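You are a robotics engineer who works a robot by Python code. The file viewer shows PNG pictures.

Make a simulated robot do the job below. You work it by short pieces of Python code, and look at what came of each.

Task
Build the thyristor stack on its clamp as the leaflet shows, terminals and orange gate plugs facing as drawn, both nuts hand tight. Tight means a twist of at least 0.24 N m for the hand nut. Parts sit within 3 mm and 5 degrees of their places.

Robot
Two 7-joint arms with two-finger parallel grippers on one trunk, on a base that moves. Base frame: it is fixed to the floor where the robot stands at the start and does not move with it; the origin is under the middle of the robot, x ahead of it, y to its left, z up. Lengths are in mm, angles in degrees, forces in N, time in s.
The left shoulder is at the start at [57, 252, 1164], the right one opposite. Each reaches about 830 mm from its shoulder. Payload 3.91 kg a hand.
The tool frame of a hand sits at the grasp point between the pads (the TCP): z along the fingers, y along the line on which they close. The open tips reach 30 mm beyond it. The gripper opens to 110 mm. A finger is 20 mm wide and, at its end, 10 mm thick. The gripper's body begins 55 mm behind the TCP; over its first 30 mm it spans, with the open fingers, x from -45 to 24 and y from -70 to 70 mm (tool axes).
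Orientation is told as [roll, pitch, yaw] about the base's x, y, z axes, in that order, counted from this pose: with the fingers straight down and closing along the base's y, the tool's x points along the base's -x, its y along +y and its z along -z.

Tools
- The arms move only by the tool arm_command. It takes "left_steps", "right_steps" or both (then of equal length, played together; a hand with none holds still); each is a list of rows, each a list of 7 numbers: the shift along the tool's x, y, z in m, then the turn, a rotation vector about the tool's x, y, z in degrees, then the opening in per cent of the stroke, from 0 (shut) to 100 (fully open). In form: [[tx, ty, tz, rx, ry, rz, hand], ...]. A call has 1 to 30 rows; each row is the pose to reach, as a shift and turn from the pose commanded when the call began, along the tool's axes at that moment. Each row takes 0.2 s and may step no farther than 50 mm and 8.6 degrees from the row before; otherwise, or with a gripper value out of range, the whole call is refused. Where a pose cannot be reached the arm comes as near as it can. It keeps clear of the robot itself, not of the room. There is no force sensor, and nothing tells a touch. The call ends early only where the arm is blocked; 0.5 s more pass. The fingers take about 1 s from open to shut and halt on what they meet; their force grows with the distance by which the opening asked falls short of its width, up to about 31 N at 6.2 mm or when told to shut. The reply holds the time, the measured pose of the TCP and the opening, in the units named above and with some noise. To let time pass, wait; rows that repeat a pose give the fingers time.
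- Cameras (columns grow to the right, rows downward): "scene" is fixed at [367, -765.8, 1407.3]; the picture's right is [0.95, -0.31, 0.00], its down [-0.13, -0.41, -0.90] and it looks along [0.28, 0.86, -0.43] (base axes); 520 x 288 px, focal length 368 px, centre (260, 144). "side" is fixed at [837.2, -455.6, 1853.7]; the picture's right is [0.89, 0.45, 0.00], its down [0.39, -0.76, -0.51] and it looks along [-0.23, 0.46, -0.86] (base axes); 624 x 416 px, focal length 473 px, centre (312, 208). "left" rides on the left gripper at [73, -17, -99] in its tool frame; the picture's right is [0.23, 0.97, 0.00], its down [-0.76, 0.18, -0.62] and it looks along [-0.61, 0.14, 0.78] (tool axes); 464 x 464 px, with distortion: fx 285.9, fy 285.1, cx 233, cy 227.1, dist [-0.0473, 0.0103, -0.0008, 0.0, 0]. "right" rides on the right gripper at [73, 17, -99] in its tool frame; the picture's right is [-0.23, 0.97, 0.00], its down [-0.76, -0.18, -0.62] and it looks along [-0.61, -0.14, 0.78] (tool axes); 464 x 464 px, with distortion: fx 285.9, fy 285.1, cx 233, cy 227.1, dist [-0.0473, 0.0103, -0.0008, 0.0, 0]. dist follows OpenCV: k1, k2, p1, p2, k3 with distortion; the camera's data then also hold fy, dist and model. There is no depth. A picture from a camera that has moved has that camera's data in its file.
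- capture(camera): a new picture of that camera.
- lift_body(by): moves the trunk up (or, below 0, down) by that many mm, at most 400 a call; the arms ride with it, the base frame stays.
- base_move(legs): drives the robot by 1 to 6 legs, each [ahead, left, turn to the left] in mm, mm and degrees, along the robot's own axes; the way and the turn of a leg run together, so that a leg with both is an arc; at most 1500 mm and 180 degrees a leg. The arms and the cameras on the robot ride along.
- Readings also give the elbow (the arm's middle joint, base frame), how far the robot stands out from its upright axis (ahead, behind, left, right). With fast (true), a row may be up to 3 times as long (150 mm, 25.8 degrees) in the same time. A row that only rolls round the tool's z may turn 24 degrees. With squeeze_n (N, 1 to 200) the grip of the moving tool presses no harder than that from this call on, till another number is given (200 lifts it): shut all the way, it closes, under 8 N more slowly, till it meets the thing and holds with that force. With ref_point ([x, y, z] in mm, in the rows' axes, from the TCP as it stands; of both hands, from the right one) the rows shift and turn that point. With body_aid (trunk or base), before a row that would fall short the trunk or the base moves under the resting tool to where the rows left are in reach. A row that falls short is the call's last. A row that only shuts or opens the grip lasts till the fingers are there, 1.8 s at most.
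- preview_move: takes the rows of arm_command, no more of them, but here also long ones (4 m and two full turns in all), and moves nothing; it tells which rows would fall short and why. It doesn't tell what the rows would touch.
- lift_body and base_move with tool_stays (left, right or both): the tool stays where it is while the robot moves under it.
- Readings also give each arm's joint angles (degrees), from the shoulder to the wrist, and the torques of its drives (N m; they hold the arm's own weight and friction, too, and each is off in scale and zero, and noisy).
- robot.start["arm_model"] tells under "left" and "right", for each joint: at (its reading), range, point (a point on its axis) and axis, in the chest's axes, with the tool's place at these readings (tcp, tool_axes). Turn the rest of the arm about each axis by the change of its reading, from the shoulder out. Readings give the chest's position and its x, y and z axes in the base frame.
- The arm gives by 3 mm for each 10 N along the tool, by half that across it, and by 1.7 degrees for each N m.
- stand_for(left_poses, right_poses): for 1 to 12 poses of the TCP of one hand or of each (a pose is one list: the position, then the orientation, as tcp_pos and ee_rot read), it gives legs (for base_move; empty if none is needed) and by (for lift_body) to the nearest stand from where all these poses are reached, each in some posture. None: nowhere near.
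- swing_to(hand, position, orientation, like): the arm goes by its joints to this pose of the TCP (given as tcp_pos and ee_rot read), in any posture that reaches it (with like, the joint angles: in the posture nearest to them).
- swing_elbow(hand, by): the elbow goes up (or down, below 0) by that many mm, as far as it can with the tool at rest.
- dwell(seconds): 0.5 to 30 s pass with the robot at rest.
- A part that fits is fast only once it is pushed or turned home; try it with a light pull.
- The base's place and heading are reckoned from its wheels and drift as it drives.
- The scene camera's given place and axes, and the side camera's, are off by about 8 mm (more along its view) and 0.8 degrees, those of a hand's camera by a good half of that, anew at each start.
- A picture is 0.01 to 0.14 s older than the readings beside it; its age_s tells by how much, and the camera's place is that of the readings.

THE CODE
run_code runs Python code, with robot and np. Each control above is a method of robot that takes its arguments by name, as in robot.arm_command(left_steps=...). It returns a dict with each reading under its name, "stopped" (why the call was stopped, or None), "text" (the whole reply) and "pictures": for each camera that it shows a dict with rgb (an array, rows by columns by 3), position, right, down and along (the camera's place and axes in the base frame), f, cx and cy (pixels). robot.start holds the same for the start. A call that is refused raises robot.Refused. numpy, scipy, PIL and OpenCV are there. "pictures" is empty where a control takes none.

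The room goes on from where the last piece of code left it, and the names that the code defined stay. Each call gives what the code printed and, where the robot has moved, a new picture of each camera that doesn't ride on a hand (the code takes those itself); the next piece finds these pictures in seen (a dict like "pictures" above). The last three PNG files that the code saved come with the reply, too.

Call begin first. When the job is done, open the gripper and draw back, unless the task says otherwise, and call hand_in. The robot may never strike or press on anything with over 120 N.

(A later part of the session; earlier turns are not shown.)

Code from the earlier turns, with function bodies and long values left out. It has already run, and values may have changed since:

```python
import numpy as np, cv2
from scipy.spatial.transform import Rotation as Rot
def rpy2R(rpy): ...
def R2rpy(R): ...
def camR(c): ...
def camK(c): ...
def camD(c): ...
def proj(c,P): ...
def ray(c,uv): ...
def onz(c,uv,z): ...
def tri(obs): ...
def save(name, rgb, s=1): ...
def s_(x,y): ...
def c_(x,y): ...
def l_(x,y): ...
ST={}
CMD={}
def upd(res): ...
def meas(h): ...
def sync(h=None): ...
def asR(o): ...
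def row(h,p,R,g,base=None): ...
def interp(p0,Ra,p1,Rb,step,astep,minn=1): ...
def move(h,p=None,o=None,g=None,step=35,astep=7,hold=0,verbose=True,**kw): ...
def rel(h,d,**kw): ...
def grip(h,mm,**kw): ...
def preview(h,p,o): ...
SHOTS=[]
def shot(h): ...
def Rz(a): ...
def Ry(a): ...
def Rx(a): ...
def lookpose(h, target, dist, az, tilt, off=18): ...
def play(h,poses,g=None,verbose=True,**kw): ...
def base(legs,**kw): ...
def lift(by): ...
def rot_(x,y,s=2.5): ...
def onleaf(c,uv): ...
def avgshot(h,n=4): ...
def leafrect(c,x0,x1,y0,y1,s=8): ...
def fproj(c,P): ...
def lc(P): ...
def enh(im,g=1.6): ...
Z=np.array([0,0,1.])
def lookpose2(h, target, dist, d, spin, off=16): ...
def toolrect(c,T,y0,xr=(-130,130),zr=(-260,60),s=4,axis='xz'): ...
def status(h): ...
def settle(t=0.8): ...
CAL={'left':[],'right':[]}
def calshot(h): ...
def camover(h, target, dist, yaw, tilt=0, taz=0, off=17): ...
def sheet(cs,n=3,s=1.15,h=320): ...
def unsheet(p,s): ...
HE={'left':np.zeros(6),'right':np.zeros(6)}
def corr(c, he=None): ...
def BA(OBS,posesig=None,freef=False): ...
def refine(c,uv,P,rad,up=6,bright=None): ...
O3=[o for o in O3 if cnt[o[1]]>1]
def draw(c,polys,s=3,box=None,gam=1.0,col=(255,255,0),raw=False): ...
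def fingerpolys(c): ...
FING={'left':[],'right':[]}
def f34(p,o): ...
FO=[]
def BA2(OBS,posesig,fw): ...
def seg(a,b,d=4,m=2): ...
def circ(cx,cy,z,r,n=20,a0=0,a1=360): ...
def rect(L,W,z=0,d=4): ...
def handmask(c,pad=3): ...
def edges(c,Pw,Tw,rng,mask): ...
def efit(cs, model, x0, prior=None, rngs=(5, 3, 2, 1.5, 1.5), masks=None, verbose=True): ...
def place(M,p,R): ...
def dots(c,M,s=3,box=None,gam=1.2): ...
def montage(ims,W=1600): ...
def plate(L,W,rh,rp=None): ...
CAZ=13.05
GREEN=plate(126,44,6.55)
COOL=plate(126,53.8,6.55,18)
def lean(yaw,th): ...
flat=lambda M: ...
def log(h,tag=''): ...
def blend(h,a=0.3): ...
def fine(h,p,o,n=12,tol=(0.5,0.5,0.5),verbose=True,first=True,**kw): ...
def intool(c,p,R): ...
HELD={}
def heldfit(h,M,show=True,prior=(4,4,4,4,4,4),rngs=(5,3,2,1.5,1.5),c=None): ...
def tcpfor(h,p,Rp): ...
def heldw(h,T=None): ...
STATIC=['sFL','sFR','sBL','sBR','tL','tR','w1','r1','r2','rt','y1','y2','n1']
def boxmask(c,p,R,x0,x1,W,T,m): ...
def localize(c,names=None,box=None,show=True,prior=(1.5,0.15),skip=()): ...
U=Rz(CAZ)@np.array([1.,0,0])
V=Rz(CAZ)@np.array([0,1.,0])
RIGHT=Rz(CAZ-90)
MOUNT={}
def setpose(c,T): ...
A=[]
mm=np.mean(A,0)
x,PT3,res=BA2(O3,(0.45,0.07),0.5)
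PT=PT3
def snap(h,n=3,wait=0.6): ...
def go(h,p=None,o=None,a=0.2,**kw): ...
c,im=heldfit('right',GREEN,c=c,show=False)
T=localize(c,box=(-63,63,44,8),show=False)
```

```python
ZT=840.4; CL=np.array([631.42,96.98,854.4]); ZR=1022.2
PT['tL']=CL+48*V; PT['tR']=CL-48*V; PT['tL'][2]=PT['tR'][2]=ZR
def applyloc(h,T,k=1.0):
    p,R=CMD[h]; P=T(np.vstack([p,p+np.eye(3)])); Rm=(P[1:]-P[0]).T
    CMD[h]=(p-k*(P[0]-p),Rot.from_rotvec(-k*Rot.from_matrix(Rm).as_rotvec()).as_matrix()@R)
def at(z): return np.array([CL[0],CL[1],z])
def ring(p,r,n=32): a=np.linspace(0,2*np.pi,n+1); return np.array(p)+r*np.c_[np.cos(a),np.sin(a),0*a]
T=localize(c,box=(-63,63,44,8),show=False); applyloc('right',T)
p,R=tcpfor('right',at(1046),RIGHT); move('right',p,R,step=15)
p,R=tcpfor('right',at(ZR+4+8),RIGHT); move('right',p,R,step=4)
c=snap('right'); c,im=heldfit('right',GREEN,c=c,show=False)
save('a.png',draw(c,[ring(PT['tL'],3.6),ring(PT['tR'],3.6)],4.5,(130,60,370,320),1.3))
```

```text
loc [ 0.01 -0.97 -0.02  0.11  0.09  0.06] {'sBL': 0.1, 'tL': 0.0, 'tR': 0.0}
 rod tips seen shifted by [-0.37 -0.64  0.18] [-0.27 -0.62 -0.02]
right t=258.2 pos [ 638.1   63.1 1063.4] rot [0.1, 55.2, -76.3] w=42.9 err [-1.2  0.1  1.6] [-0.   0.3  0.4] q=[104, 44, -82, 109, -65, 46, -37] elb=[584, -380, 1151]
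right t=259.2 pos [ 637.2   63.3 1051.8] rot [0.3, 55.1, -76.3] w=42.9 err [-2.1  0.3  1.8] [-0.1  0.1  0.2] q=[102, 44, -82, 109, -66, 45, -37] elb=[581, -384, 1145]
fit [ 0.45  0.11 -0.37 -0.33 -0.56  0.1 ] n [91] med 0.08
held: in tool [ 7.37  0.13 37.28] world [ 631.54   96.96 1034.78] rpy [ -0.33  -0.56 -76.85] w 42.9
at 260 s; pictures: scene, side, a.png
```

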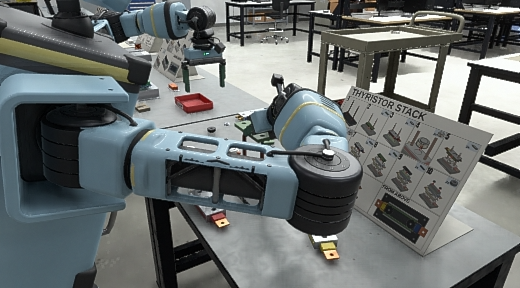

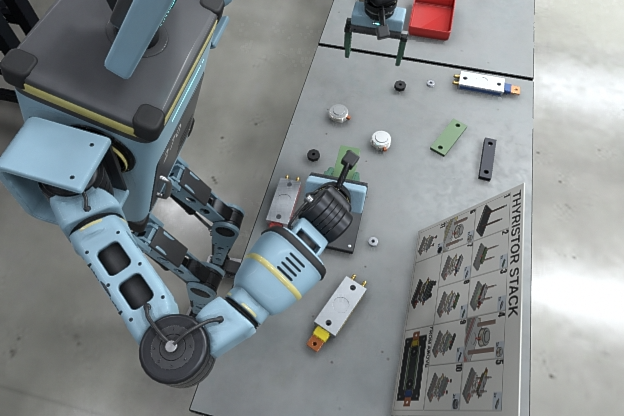

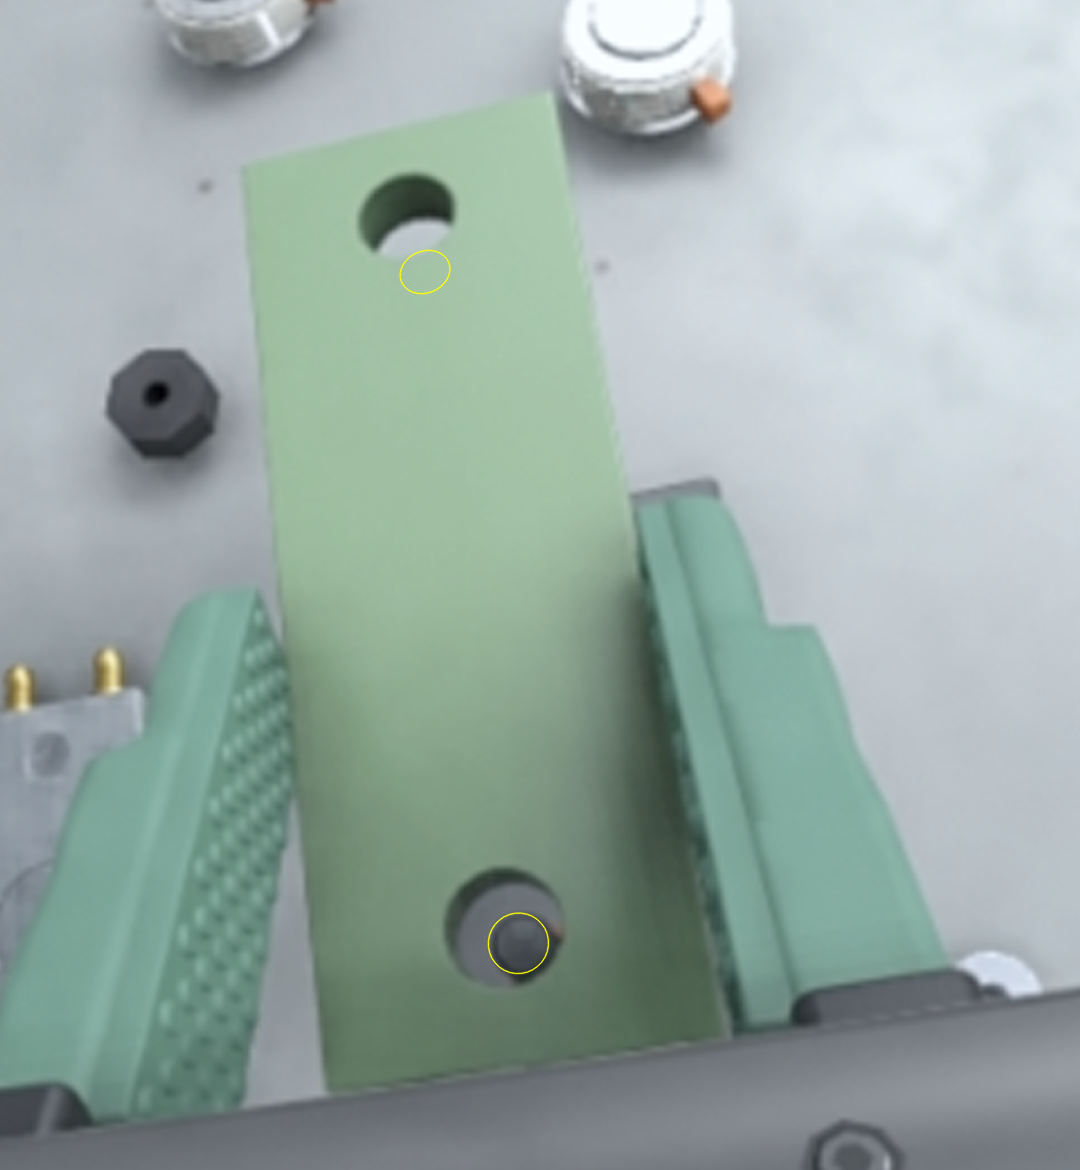

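```python
p,R=tcpfor('right',at(ZR-3),RIGHT); move('right',p,R,step=3)
c=snap('right'); c,im=heldfit('right',GREEN,c=c,show=False)
T=localize(c,names=['tL','tR','n1','r1'],show=False)
save('a.png',draw(c,[ring(PT['tL'],3.6),ring(PT['tR'],3.6)],4.5,(130,60,370,320),1.3))
```

```text
right t=261.1 pos [ 637.8   63.4 1034.8] rot [1.1, 55.7, -75.7] w=42.9 err [-1.3  0.5  0.7] [-0.1  0.   0.3] q=[100, 44, -83, 109, -67, 43, -39] elb=[576, -386, 1135]
fit [-0.1   0.01  0.18  0.05  0.07  0.07] n [90] med 0.09
held: in tool [ 7.27  0.14 37.46] world [ 631.41   97.07 1019.02] rpy [  0.05   0.07 -76.88] w 42.9
loc [-0.08 -0.19 -0.56  0.02  0.01 -0.23] {'tL': 0.1, 'tR': 0.1, 'n1': 0.1, 'r1': 0.1}
 rod tips seen shifted by [ 0.36  0.04 -0.51] [-0.02 -0.05 -0.55]
at 262 s; pictures: scene, side, a.png
```

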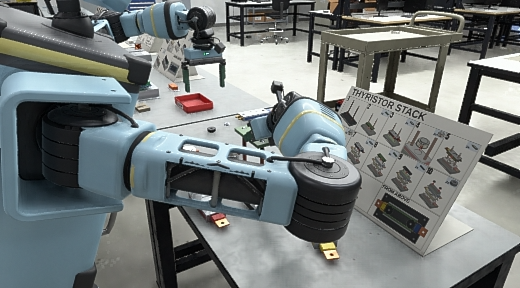

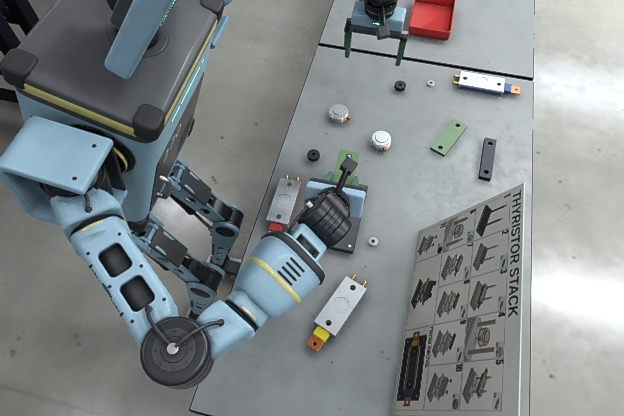

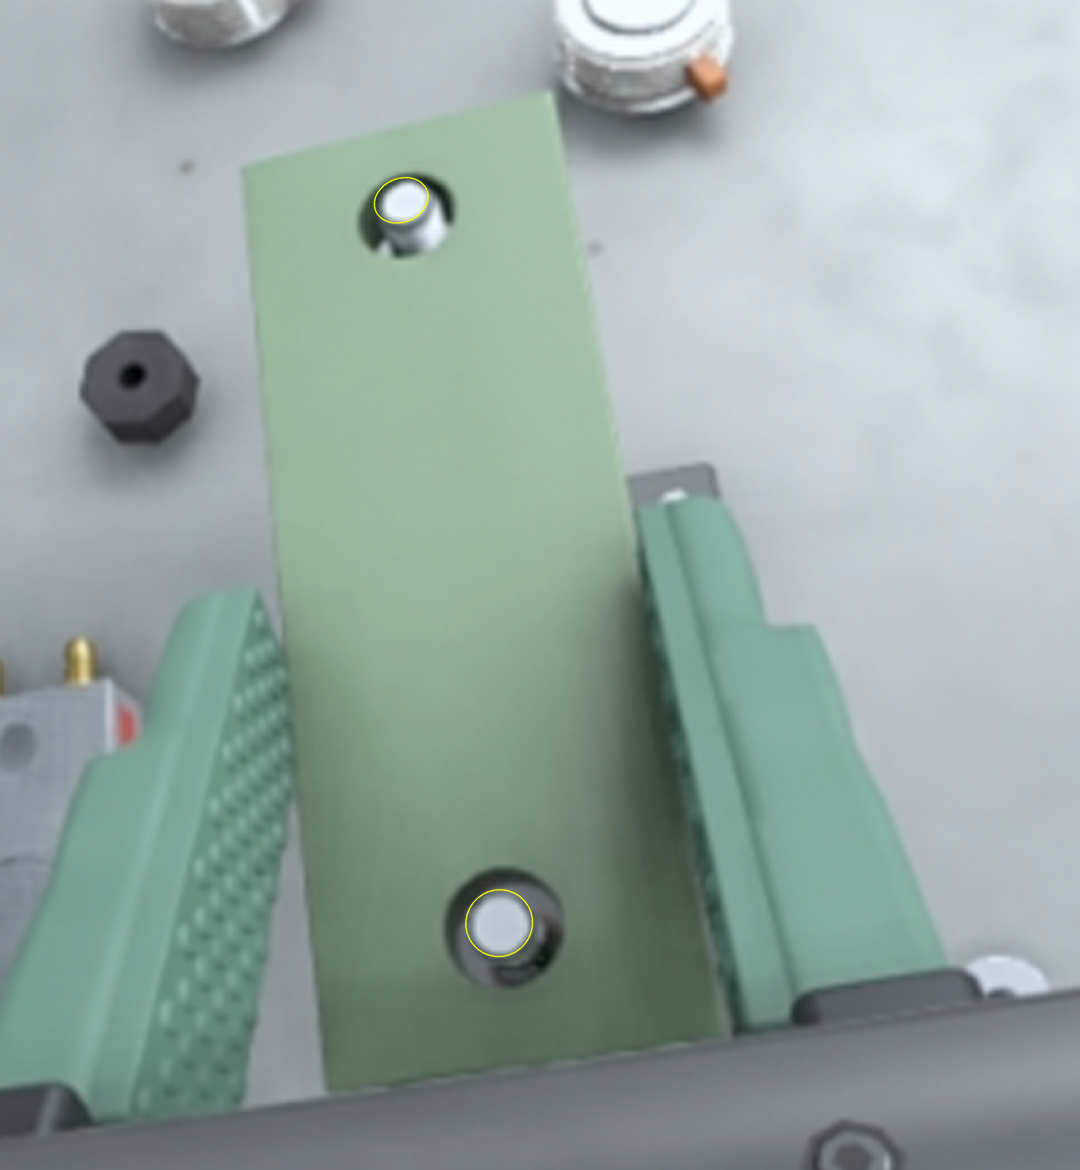

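```python
def slide(h,M,zs,Rp,step=4,lim=1.5,off=np.zeros(3),retarget=False):
    p_ref=HELD[h][0].copy(); R_ref=HELD[h][1].copy(); ims=[]
    for z in zs:
        if retarget: p,R=tcpfor(h,at(z)+off,Rp)
        else:
            p,R=CMD[h]; p=p.copy(); p[2]+=z-(p+R@p_ref)[2]
        move(h,p,R,step=step)
        c=snap(h,wait=0.5); c,im=heldfit(h,M,c=c,show=False); ims.append(cv2.resize(im,None,fx=.65,fy=.65,interpolation=cv2.INTER_AREA))
        d=np.linalg.norm(HELD[h][0]-p_ref); a=np.degrees(Rot.from_matrix(HELD[h][1]@R_ref.T).magnitude()); lag=meas(h)[0][2]-CMD[h][0][2]
        print('  slip',round(d,2),round(a,2),'lag',round(lag,1),ST[h+'_joint torques'])
        if d>lim or a>2.5 or lag>3.5: print('HALT'); break
    save('a.png',montage(ims))
applyloc('right',T,0.7); p,R=tcpfor('right',at(ZR-8),RIGHT); move('right',p,R,step=3)
slide('right',GREEN,[995,965,930,895],RIGHT)
```

```text
right t=262.6 pos [ 638.    63.3 1028.9] rot [1.2, 55.8, -76.0] w=42.9 err [-1.1  0.5 -0.4] [ 0.1 -0.  -0.1] q=[100, 44, -83, 109, -68, 42, -39] elb=[578, -385, 1133]
right t=264.0 pos [ 639.    61.9 1010.5] rot [1.2, 55.9, -76.0] w=42.9 err [-0.1 -0.9  0.4] [ 0.2 -0.  -0.1] q=[97, 44, -84, 109, -69, 41, -41] elb=[577, -387, 1126]
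fit [-0.31 -0.01  0.24 -0.3   0.26  0.02] n [81] med 0.12
held: in tool [ 6.96  0.13 37.7 ] world [631.4   97.   994.61] rpy [ -0.3    0.26 -76.93] w 42.9
  slip 0.39 0.4 lag 0.3 [16.97, 0.36, 8.99, 1.15, 0.11, -0.85, 0.08]
right t=266.3 pos [637.4  61.9 979.8] rot [1.3, 55.8, -75.9] w=42.9 err [-1.7 -0.9 -0.3] [ 0.2 -0.1 -0. ] q=[94, 44, -84, 107, -70, 40, -44] elb=[574, -384, 1107]
fit [ 0.04 -0.01 -0.12  0.3  -0.02 -0.02] n [73] med 0.1
held: in tool [ 7.    0.12 37.58] world [631.41  96.92 964.71] rpy [  0.01   0.25 -76.95] w 42.9
  slip 0.3 0.25 lag -0.2 [17.09, 0.7, 8.77, 1.65, 0.12, -0.82, 0.08]
right t=268.9 pos [638.7  62.9 945.7] rot [1.3, 55.8, -76.0] w=42.9 err [-0.4  0.1  0.6] [ 0.2 -0.1 -0.1] q=[91, 43, -86, 105, -70, 37, -48] elb=[572, -380, 1095]
fit [-0.54 -0.03  0.54  0.09  0.64 -0.  ] n [73] med 0.15
held: in tool [ 6.46  0.09 38.12] world [631.36  97.05 928.95] rpy [  0.1    0.89 -76.95] w 42.9
  slip 1.05 0.89 lag 0.7 [16.69, 0.67, 8.58, 2.29, 0.21, -0.72, 0.06]
right t=271.5 pos [639.2  62.4 911. ] rot [1.4, 55.9, -75.9] w=42.9 err [ 0.1 -0.4  0.9] [ 0.3 -0.1 -0.1] q=[87, 42, -86, 102, -70, 36, -52] elb=[565, -376, 1074]
fit [ 0.18 -0.01  0.04  0.17 -0.29 -0.04] n [70] med 0.16
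held: in tool [ 6.64  0.08 38.16] world [631.32  97.19 894.08] rpy [  0.27   0.59 -76.99] w 42.9
  slip 0.95 0.65 lag 0.9 [15.9, 0.92, 8.15, 2.72, 0.21, -0.42, 0.09]
at 272 s; pictures: scene, side, a.png
```

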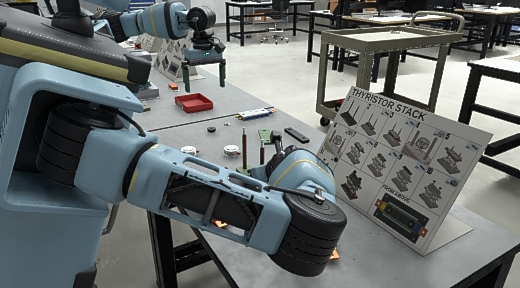

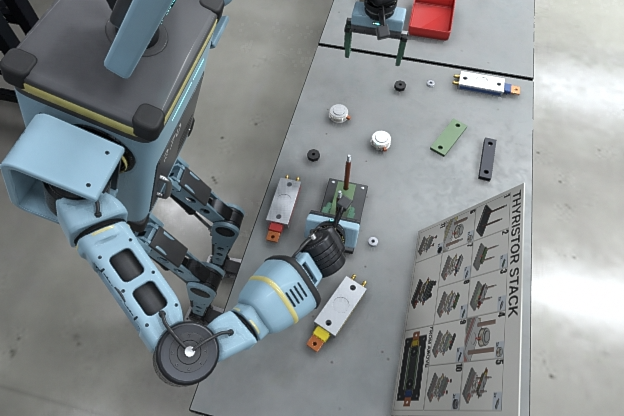

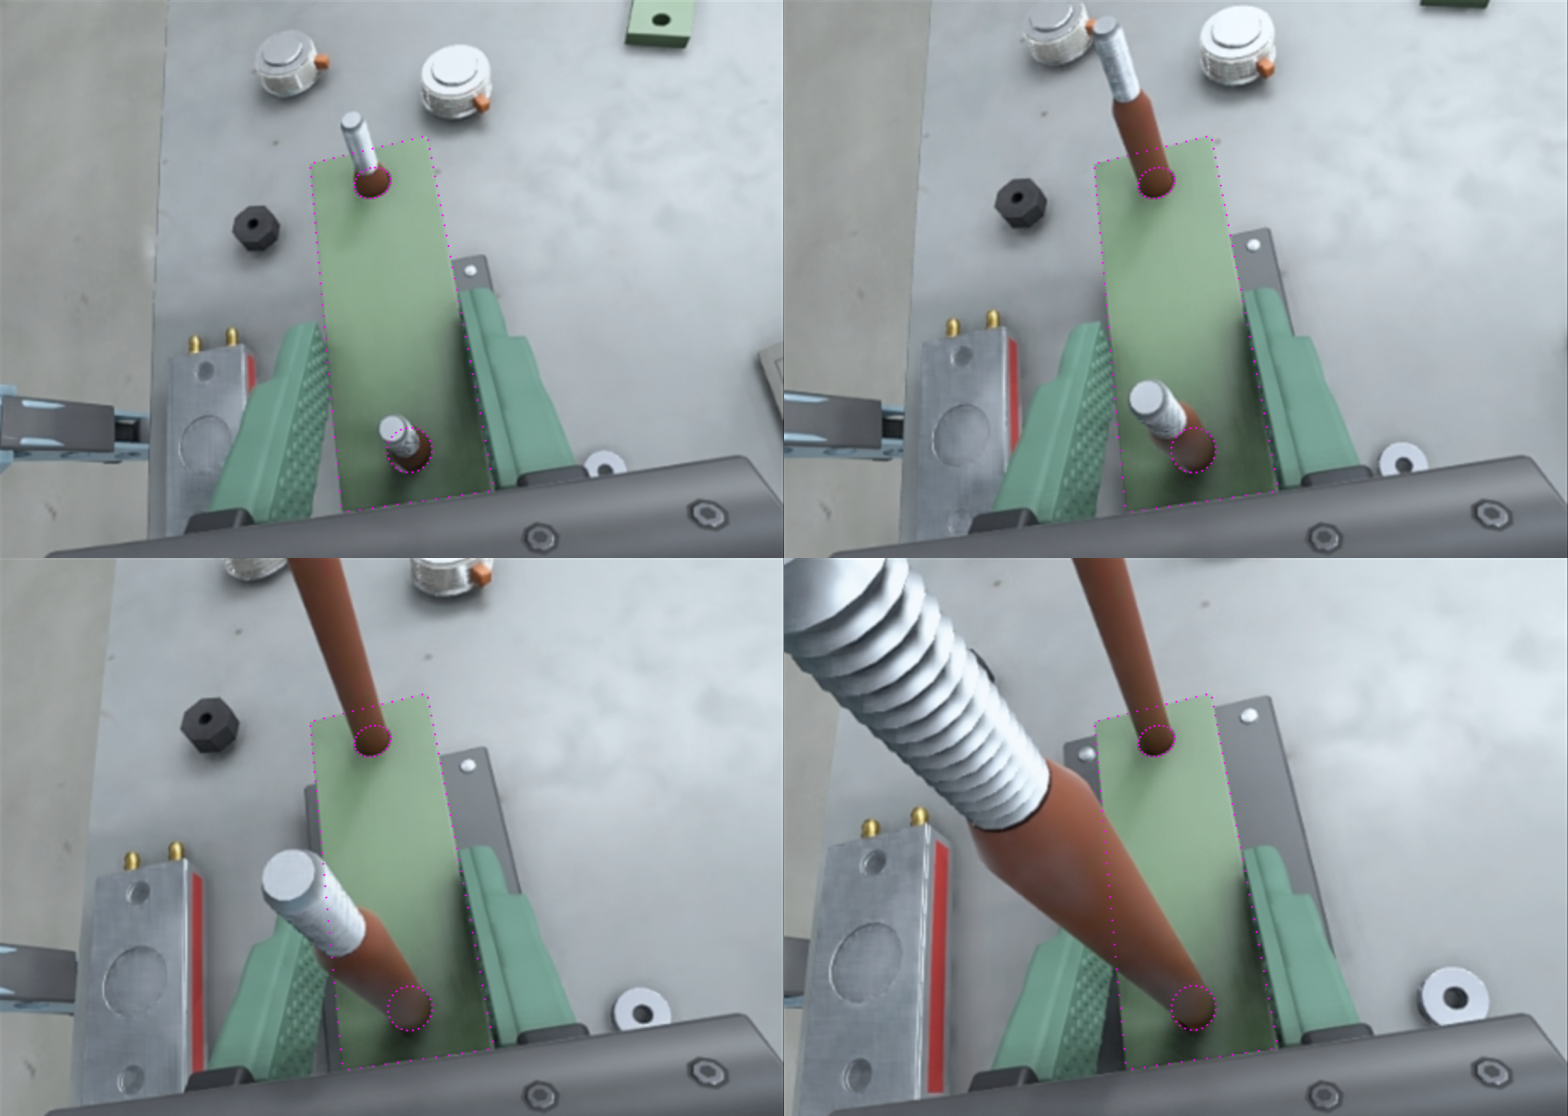

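```python
p,R=CMD['right']; p=p.copy(); p[2]+=868-heldw('right',CMD['right'])[0][2]; move('right',p,R,step=4)
for dz in(-2.5,-1.5,-1):
    rel('right',[0,0,dz],verbose=False); settle(0.5); print(heldw('right',CMD['right'])[0],meas('right')[0]-CMD['right'][0],ST['right_joint torques'])
grip('right',60)
rel('right',[0,0,6],step=3,verbose=False); rel('right',-70*CMD['right'][1][:,2],step=12)
c=snap('right'); xx=efit([c],flat(GREEN),np.r_[at(862.4),CAZ-90],[5,5,5,5]); T=localize(c,show=False)
save('a.png',dots(c,flat(GREEN)(xx,c),3,(0,0,464,330)))
```

```text
right t=273.7 pos [639.2  64.6 883.1] rot [1.3, 55.8, -76.0] w=42.9 err [ 0.1  1.8 -0.9] [ 0.2 -0.1 -0.1] q=[84, 41, -86, 99, -70, 35, -56] elb=[560, -371, 1061]
[631.32  97.19 865.5 ] [-1.25  0.32  1.27] [15.5, 1.77, 7.31, 1.58, -0.3, -0.55, -0.03]
[631.32  97.19 864.  ] [-1.25  0.32  2.77] [14.66, 1.62, 6.38, 1.64, -0.35, -0.44, -0.01]
[631.32  97.19 863.  ] [-1.25  0.32  3.67] [13.72, 1.75, 5.81, 1.26, -0.53, -0.34, -0.05]
right t=277.0 pos [640.9  62.2 881.1] rot [1.0, 55.6, -76.3] w=59.4 err [ 1.8 -0.6  2.1] [-0.1  0.  -0.2] q=[83, 40, -86, 99, -70, 36, -56] elb=[562, -369, 1056]
right t=279.5 pos [649.4   5.9 923.9] rot [0.9, 55.6, -76.4] w=60.2 err [-2.3 -0.5 -0.6] [-0.1  0.1 -0.2] q=[86, 50, -83, 104, -64, 41, -59] elb=[544, -418, 1086]
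fit [632.6   97.5  865.5  -77.08] n [99] med 0.12
loc [ 1.42 -0.11  0.9   0.01  0.02  0.1 ] {'sFL': 1.8, 'sFR': 0.0, 'sBL': 0.1, 'w1': 0.1, 'r1': 0.2, 'r2': 0.1, 'rt': 0.2, 'n1': 0.1}
 rod tips seen shifted by [ 1.12 -0.21  0.94] [ 1.28 -0.17  0.92]
at 280 s; pictures: scene, side, a.png
```

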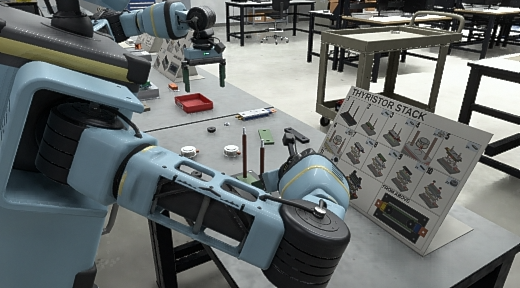

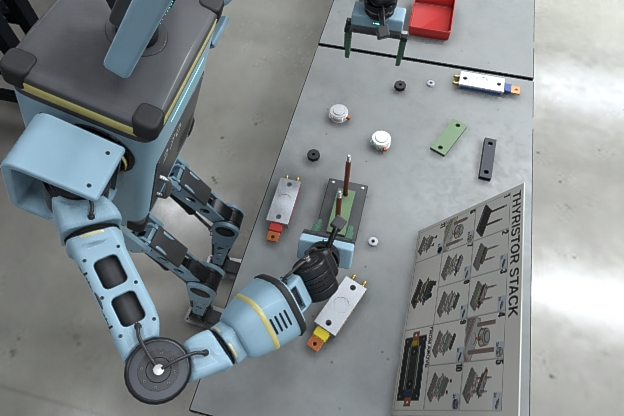

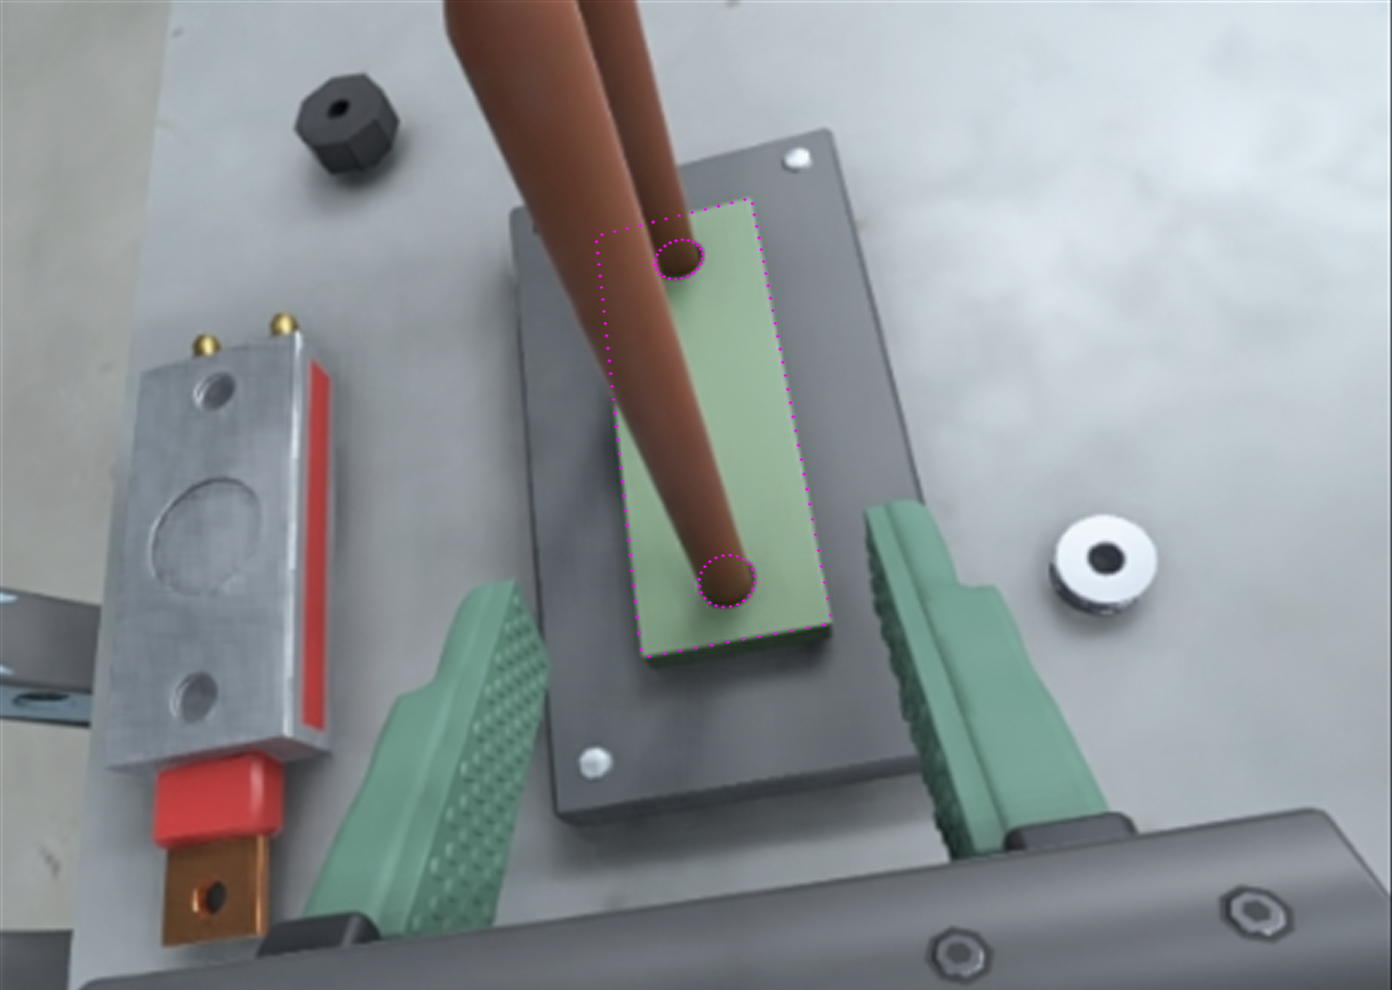

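```python
applyloc('right',T)
rel('right',-45*V+25*Z,step=15)
RC_=(PT['r1']+PT['r2'])/2; d=PT['r2']-PT['r1']; Ryaw=np.degrees(np.arctan2(d[1],d[0])); print(RC_,Ryaw)
def leanpose(ctr,yaw,thick,clear,th=55,back=8):
    Rg=lean(yaw,th); tip=np.array(ctr)+back*(Rz(yaw)@[1,0,0]); tip[2]=ctr[2]-thick+clear+10*np.sin(np.radians(th))
    return tip-30*Rg[:,2],Rg
Pg,Rg=leanpose(RC_,Ryaw,20,2.5)
go('right',Pg+[0,0,70]-60*V,Rg,g=76/1.1,step=25); go('right',Pg+[0,0,35],Rg,step=15)
c=snap('right'); xx=efit([c],flat(COOL),np.r_[RC_,Ryaw],[5,5,5,5])
save('a.png',dots(c,flat(COOL)(xx,c),3,(0,0,464,330)))
```

```text
right t=281.3 pos [661.9 -38.2 947.8] rot [0.9, 55.6, -76.4] w=60.2 err [ 1.3 -0.9 -0.8] [-0.1  0.1 -0.1] q=[86, 56, -79, 106, -59, 46, -63] elb=[528, -444, 1100]
[492.67  63.9  860.24] -77.15797601735076
right t=282.9 pos [514.7 -27.4 941.4] rot [-0.1, 55.3, -77.3] w=76.2 err [ 1.2 -1.1  3.3] [ 0.3  0.1 -0.1] q=[84, 64, -89, 134, -86, 31, -35] elb=[501, -480, 1107]
right t=284.3 pos [500.3  31.8 903.9] rot [-0.2, 55.3, -77.2] w=76.2 err [ 0.4 -0.3  0.8] [0.3 0.2 0.1] q=[81, 51, -92, 129, -106, 28, -18] elb=[532, -425, 1066]
fit [492.48  63.98 861.06 -77.22] n [145] med 0.16
at 285 s; pictures: scene, side, a.png
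```

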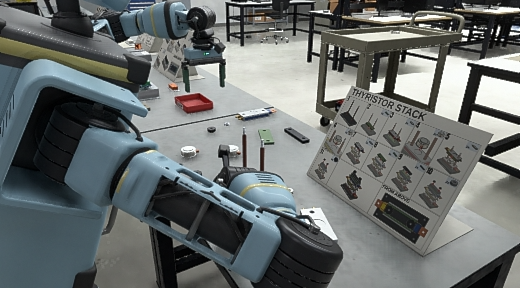

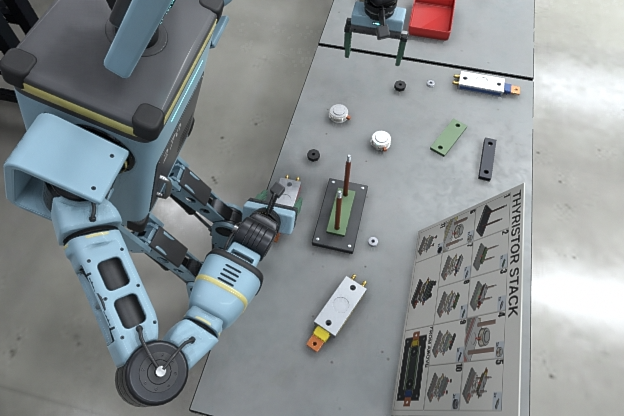

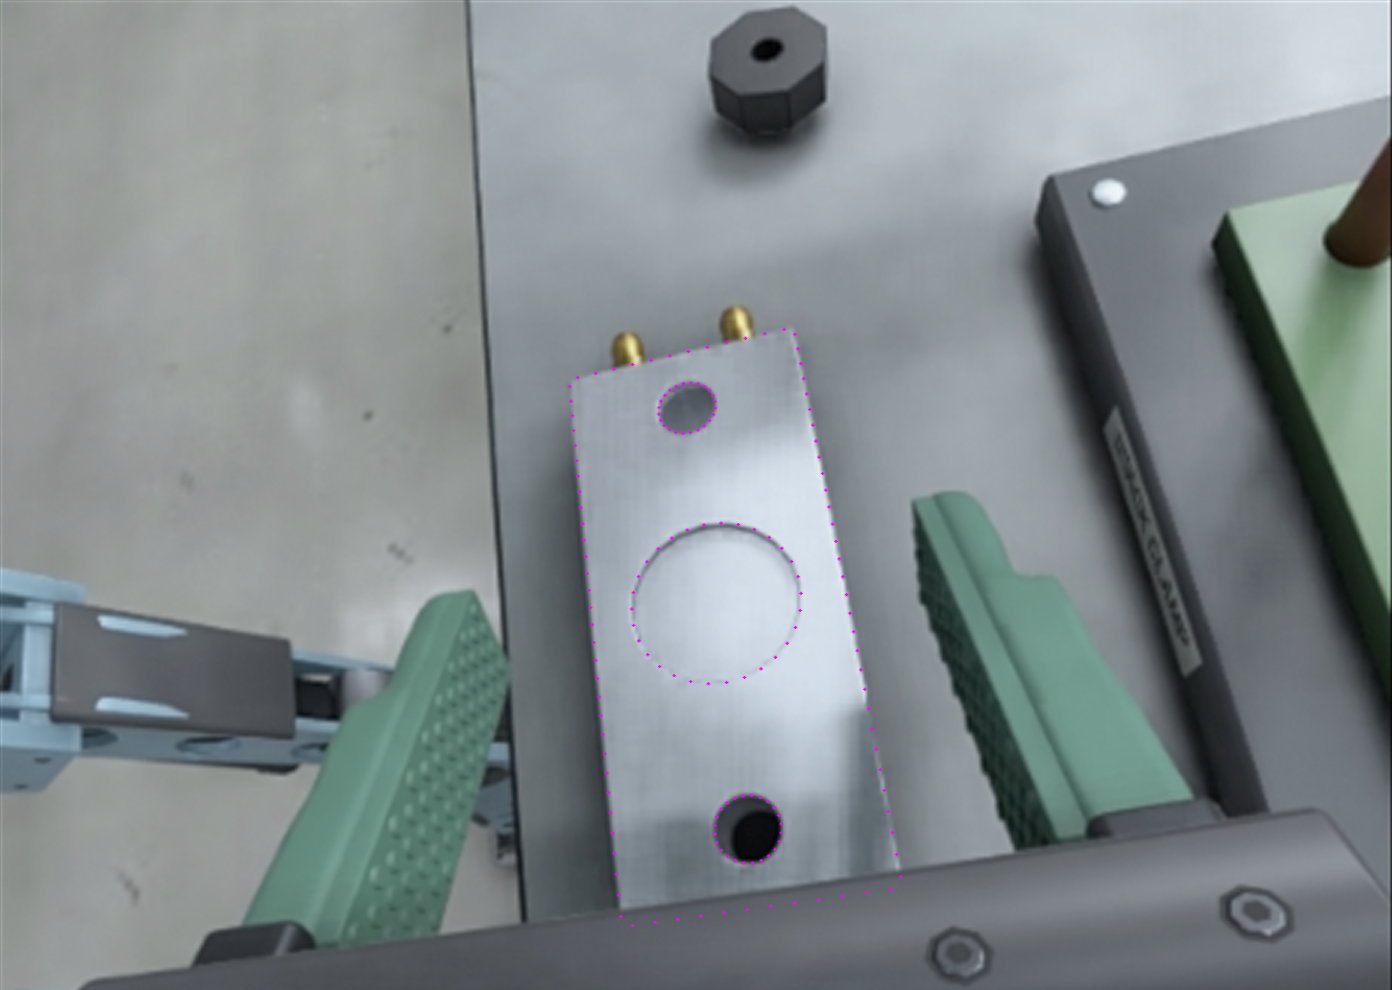

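```python
Pg,Rg=leanpose(xx[:3],xx[3],20,2.5,back=7)
move('right',Pg+[0,0,8],Rg,step=8); move('right',Pg,Rg,step=3)
c=snap('right'); xx=efit([c],flat(COOL),xx,[5,5,5,5]); HELD['right']=intool(c,xx[:3],Rz(xx[3])); print(HELD['right'][0])
q,Q=c['tcp']; print('low corner over bottom',(q+Q@[-10,0,30])[2]-(xx[2]-20))
grip('right',57); grip('right',0)
rel('right',[0,0,15],step=3)
c,im=heldfit('right',COOL,c=snap('right')); c,im=heldfit('right',COOL,c=snap('right',wait=3))
```

```text
right t=286.0 pos [499.7  31.8 876.9] rot [-0.2, 55.3, -77.2] w=76.2 err [ 0.2 -1.4 -0.1] [0.3 0.2 0.2] q=[80, 50, -95, 126, -107, 26, -20] elb=[533, -420, 1059]
right t=287.0 pos [499.4  32.9 869.2] rot [-0.2, 55.3, -77.2] w=76.2 err [-0.1 -0.3  0.2] [0.3 0.2 0.2] q=[79, 50, -95, 126, -108, 25, -21] elb=[531, -415, 1056]
fit [492.84  64.05 861.05 -77.31] n [148] med 0.17
[11.63  0.37 30.39]
low corner over bottom 2.5069878457861705
right t=288.3 pos [499.5  32.6 869.1] rot [0.1, 54.8, -77.0] w=57.0 err [ 0.  -0.6  0.1] [-0.2 -0.1  0.1] q=[79, 50, -95, 126, -109, 26, -20] elb=[531, -415, 1056]
right t=289.1 pos [499.7  32.6 869.1] rot [0.1, 54.8, -77.0] w=53.8 err [ 0.2 -0.6  0.1] [-0.2 -0.1  0.1] q=[79, 50, -95, 126, -109, 26, -20] elb=[531, -415, 1056]
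right t=290.4 pos [500.   31.6 883.8] rot [-0.2, 55.1, -77.3] w=53.8 err [ 0.5 -1.6 -0.2] [0.1 0.1 0.1] q=[80, 50, -94, 127, -107, 27, -19] elb=[534, -418, 1057]
fit [ 0.59 -0.43 -0.    0.1   0.33 -0.09] n [119] med 0.17
held: in tool [12.22 -0.06 30.39] world [492.35  64.28 876.53] rpy [  0.1    0.33 -77.4 ] w 53.8
fit [-0.02 -0.01 -0.    0.03  0.08 -0.02] n [115] med 0.16
held: in tool [12.2  -0.08 30.39] world [492.34  64.27 876.52] rpy [  0.14   0.42 -77.42] w 53.8
at 294 s; pictures: scene, side, a.png
```

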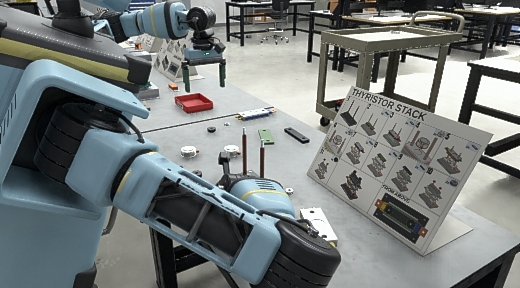

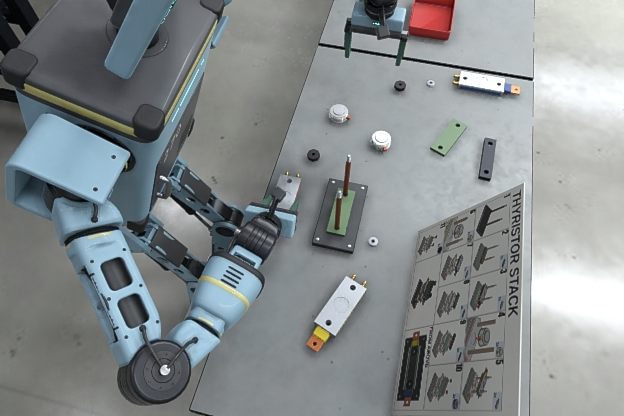

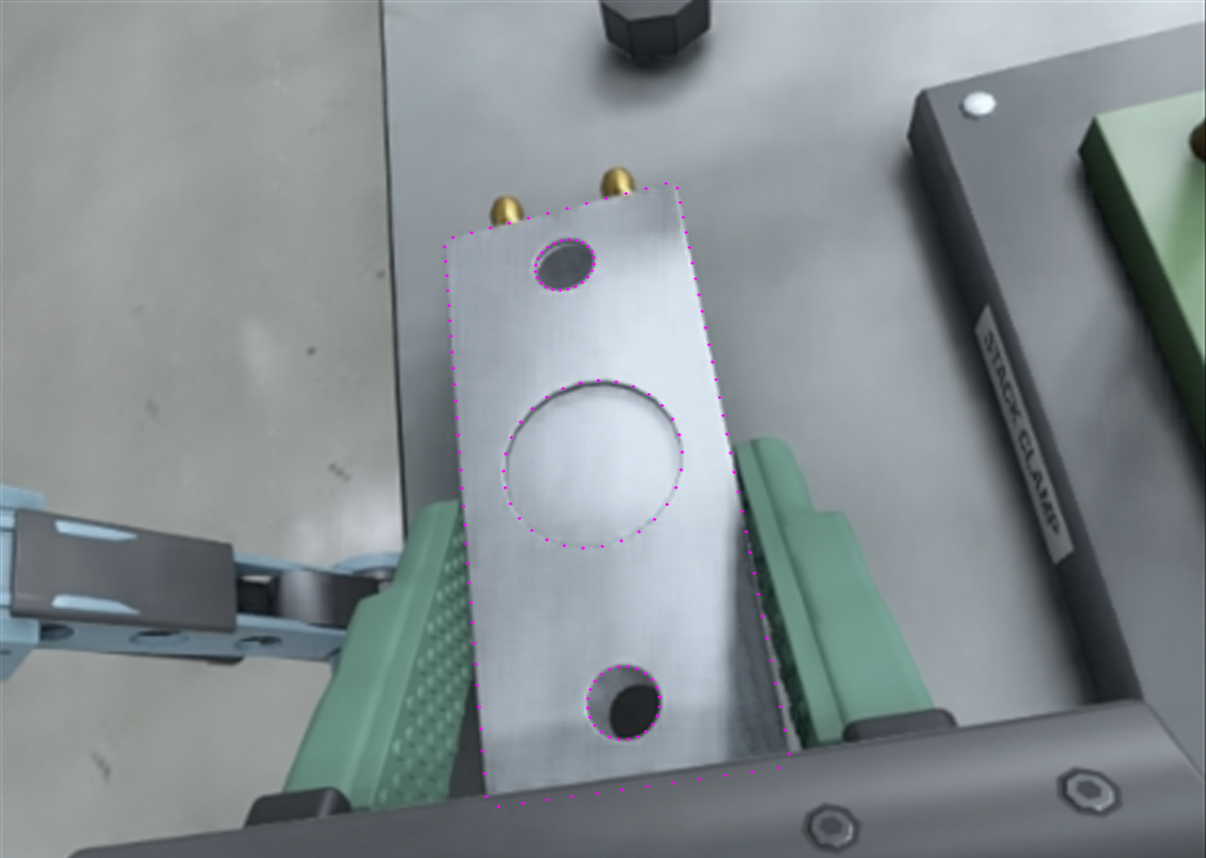

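```python
for k in('r1','r2','rt'): STATIC.remove(k)
rel('right',[0,0,180],step=20)
p,R=tcpfor('right',at(1058)-75*U,RIGHT); go('right',p,R,step=20)
c=snap('right'); c,im=heldfit('right',COOL,c=c,show=False)
T=localize(c,box=(-85,112,54,20))
```

```text
right t=296.3 pos [ 501.    32.7 1064.7] rot [-0.3, 55.1, -77.3] w=53.8 err [ 1.5 -0.5  0.7] [0.1 0.2 0.2] q=[100, 53, -80, 139, -90, 41, -5] elb=[553, -428, 1143]
right t=297.5 pos [ 565.    47.7 1066.8] rot [-0.3, 54.7, -77.3] w=53.8 err [-0.7 -1.4  1.1] [ 0.1  0.1 -0.3] q=[99, 49, -77, 126, -78, 45, -20] elb=[567, -407, 1141]
fit [-0.22 -0.04  0.43 -0.08  0.25  0.08] n [121] med 0.15
held: in tool [11.98 -0.12 30.81] world [ 558.15   79.98 1057.81] rpy [ -0.08   0.28 -76.93] w 53.8
loc [-1.01  0.74  1.18 -0.06 -0.21  0.6 ] {'sBL': 0.1, 'tL': 0.2, 'tR': 0.1}
 rod tips seen shifted by [-1.7   0.86  1.15] [-0.72  1.09  1.33]
at 298 s; pictures: scene, side, b.png
```

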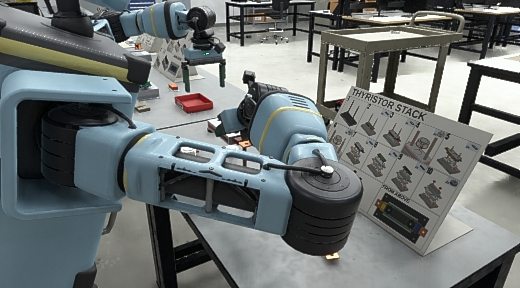

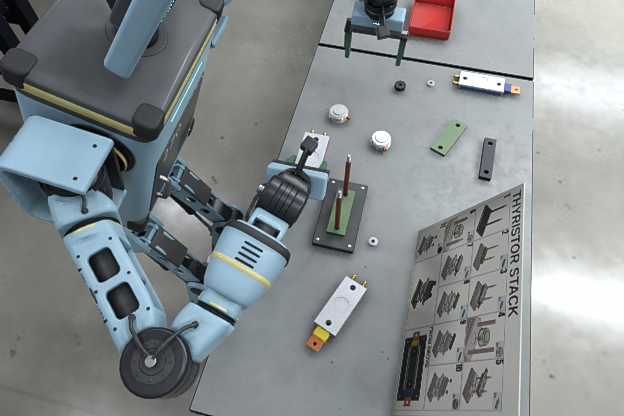

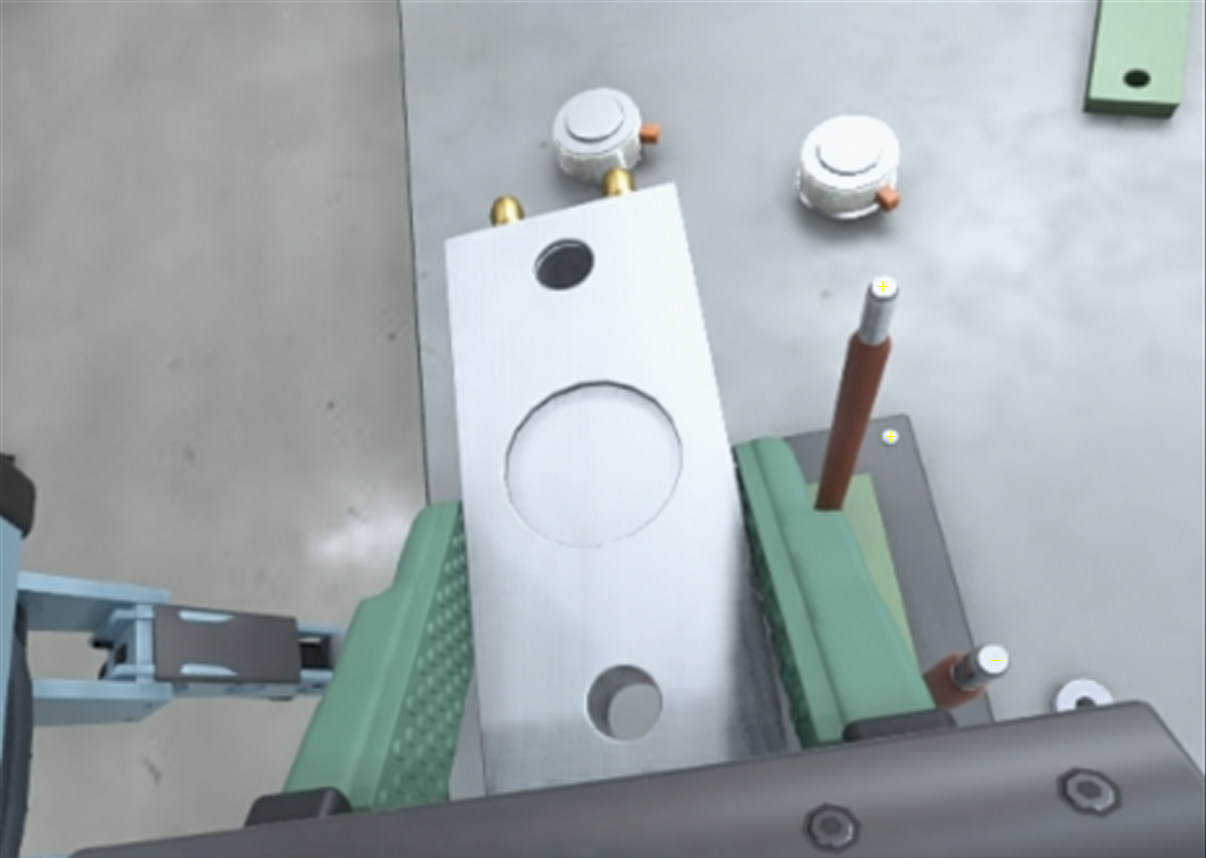

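```python
STATIC.append('h1')
T=localize(c,box=(-85,112,54,20),show=False,prior=(1.5,0.25)); applyloc('right',T)
p,R=tcpfor('right',at(1057),RIGHT); move('right',p,R,step=15)
p,R=tcpfor('right',at(ZR+4+20),RIGHT); move('right',p,R,step=4)
c=snap('right'); c,im=heldfit('right',COOL,c=c,show=False)
save('a.png',draw(c,[ring(PT['tL'],3.6),ring(PT['tR'],3.6)],4.5,(130,60,370,320),1.3))
```

```text
loc [-0.12  1.67  1.27 -0.22  0.14  0.17] {'sBL': 0.5, 'tL': 1.3, 'tR': 0.1, 'h1': 0.1}
 rod tips seen shifted by [-0.9   1.12  0.73] [-0.62  1.19  1.03]
right t=299.5 pos [ 638.6   66.2 1065.5] rot [-0.5, 54.3, -77.1] w=53.8 err [-0.2  0.4  0.3] [-0.1  0.2  0.1] q=[99, 43, -76, 109, -70, 50, -33] elb=[583, -372, 1135]
right t=300.4 pos [ 638.3   66.8 1054.9] rot [-0.6, 54.2, -77.1] w=53.8 err [-0.5  1.   0.5] [-0.2  0.2  0.2] q=[98, 43, -76, 109, -71, 50, -34] elb=[583, -376, 1129]
fit [ 0.1   0.   -0.19 -0.02 -0.1  -0.02] n [119] med 0.15
held: in tool [12.08 -0.12 30.62] world [ 631.44   96.89 1046.39] rpy [ -0.02  -0.1  -76.97] w 53.8
at 301 s; pictures: scene, side, a.png
```

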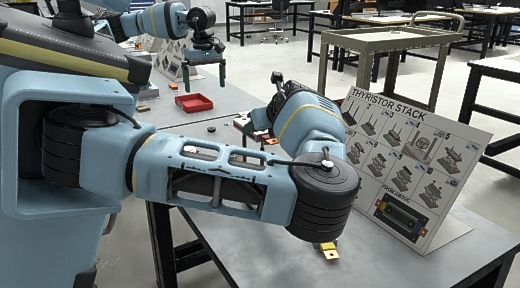

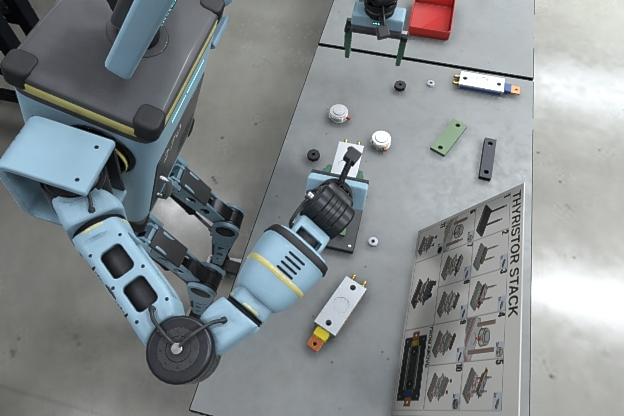

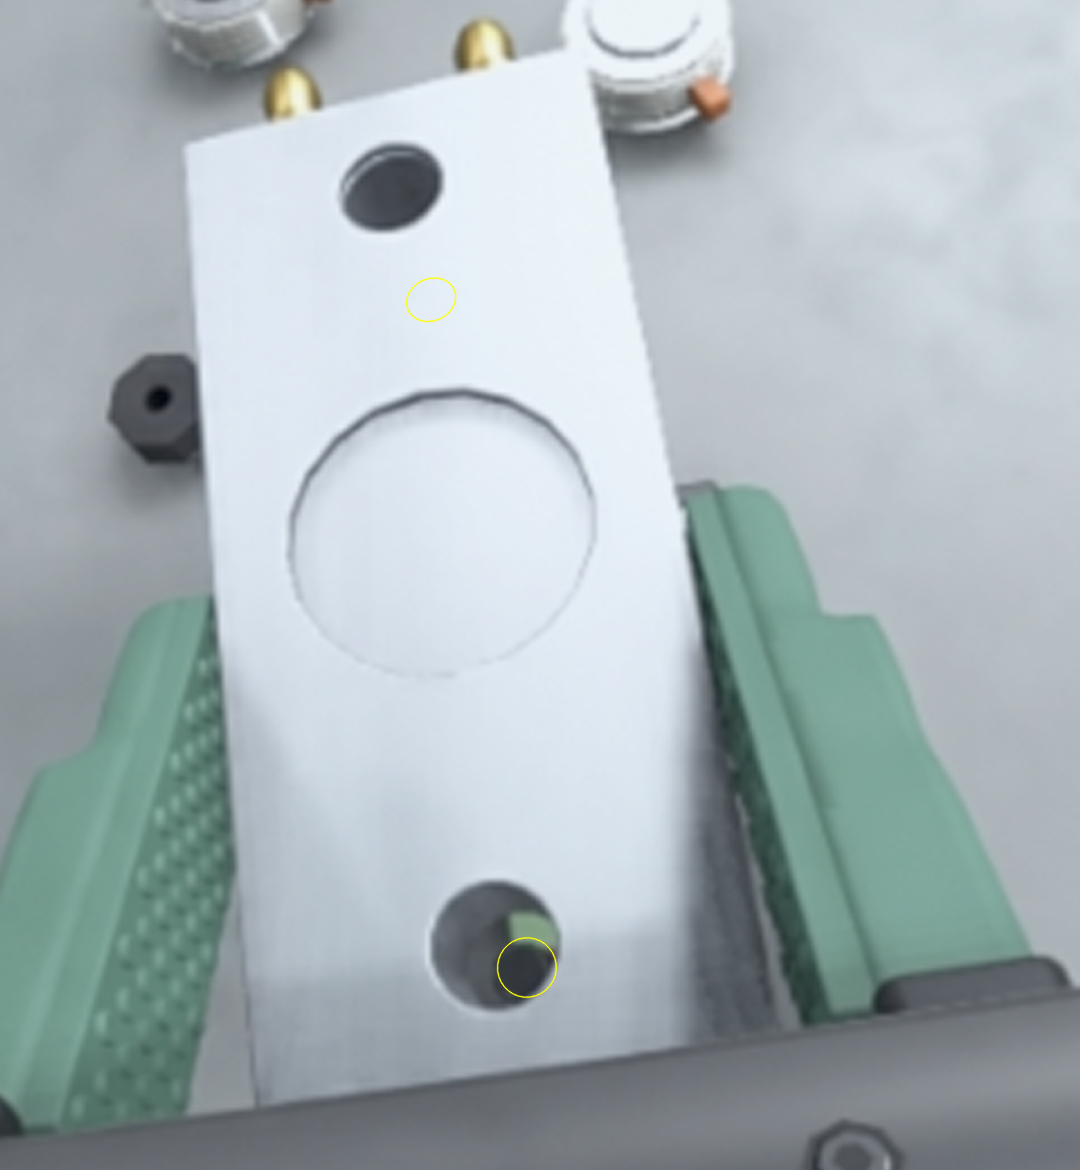

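```python
slide('right',COOL,[1034,1021],RIGHT,step=3)
c=SHOTS[-1]; T=localize(c,names=['tL','tR','n1','h1'],show=False)
save('a.png',draw(c,[ring(PT['tL'],3.6),ring(PT['tR'],3.6)],4.5,(130,60,370,320),1.0))
```

```text
right t=302.3 pos [ 639.9   66.6 1043.1] rot [-0.5, 54.2, -77.1] w=53.8 err [1.1 0.8 1.1] [-0.2  0.2  0.1] q=[97, 42, -76, 108, -71, 49, -35] elb=[577, -375, 1124]
fit [ 0.02 -0.   -0.09  0.02 -0.02 -0.01] n [121] med 0.16
held: in tool [12.1  -0.12 30.53] world [ 631.46   96.82 1034.07] rpy [ -0.    -0.12 -76.98] w 53.8
  slip 0.1 0.03 lag 1.2 [19.1, -0.06, 10.25, 1.36, 0.38, -1.43, 0.07]
right t=304.0 pos [ 638.3   67.3 1029.1] rot [-0.5, 54.2, -77.1] w=53.8 err [-0.5  1.5  0.1] [-0.2  0.2  0.1] q=[95, 42, -77, 108, -72, 48, -36] elb=[578, -374, 1115]
fit [-0.03 -0.01  0.02  0.06  0.01 -0.04] n [119] med 0.15
held: in tool [12.07 -0.13 30.55] world [ 631.45   96.82 1021.03] rpy [  0.06  -0.11 -77.02] w 53.8
  slip 0.07 0.09 lag 0.3 [18.93, 0.03, 10.25, 1.56, 0.35, -1.41, 0.05]
loc [-0.68 -0.68  0.13  0.11  0.03 -0.21] {'tL': 1.5, 'tR': 0.1, 'n1': 0.1, 'h1': 0.1}
 rod tips seen shifted by [-0.37 -0.27  0.36] [-0.71 -0.35  0.17]
at 305 s; pictures: scene, side, a.png
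```

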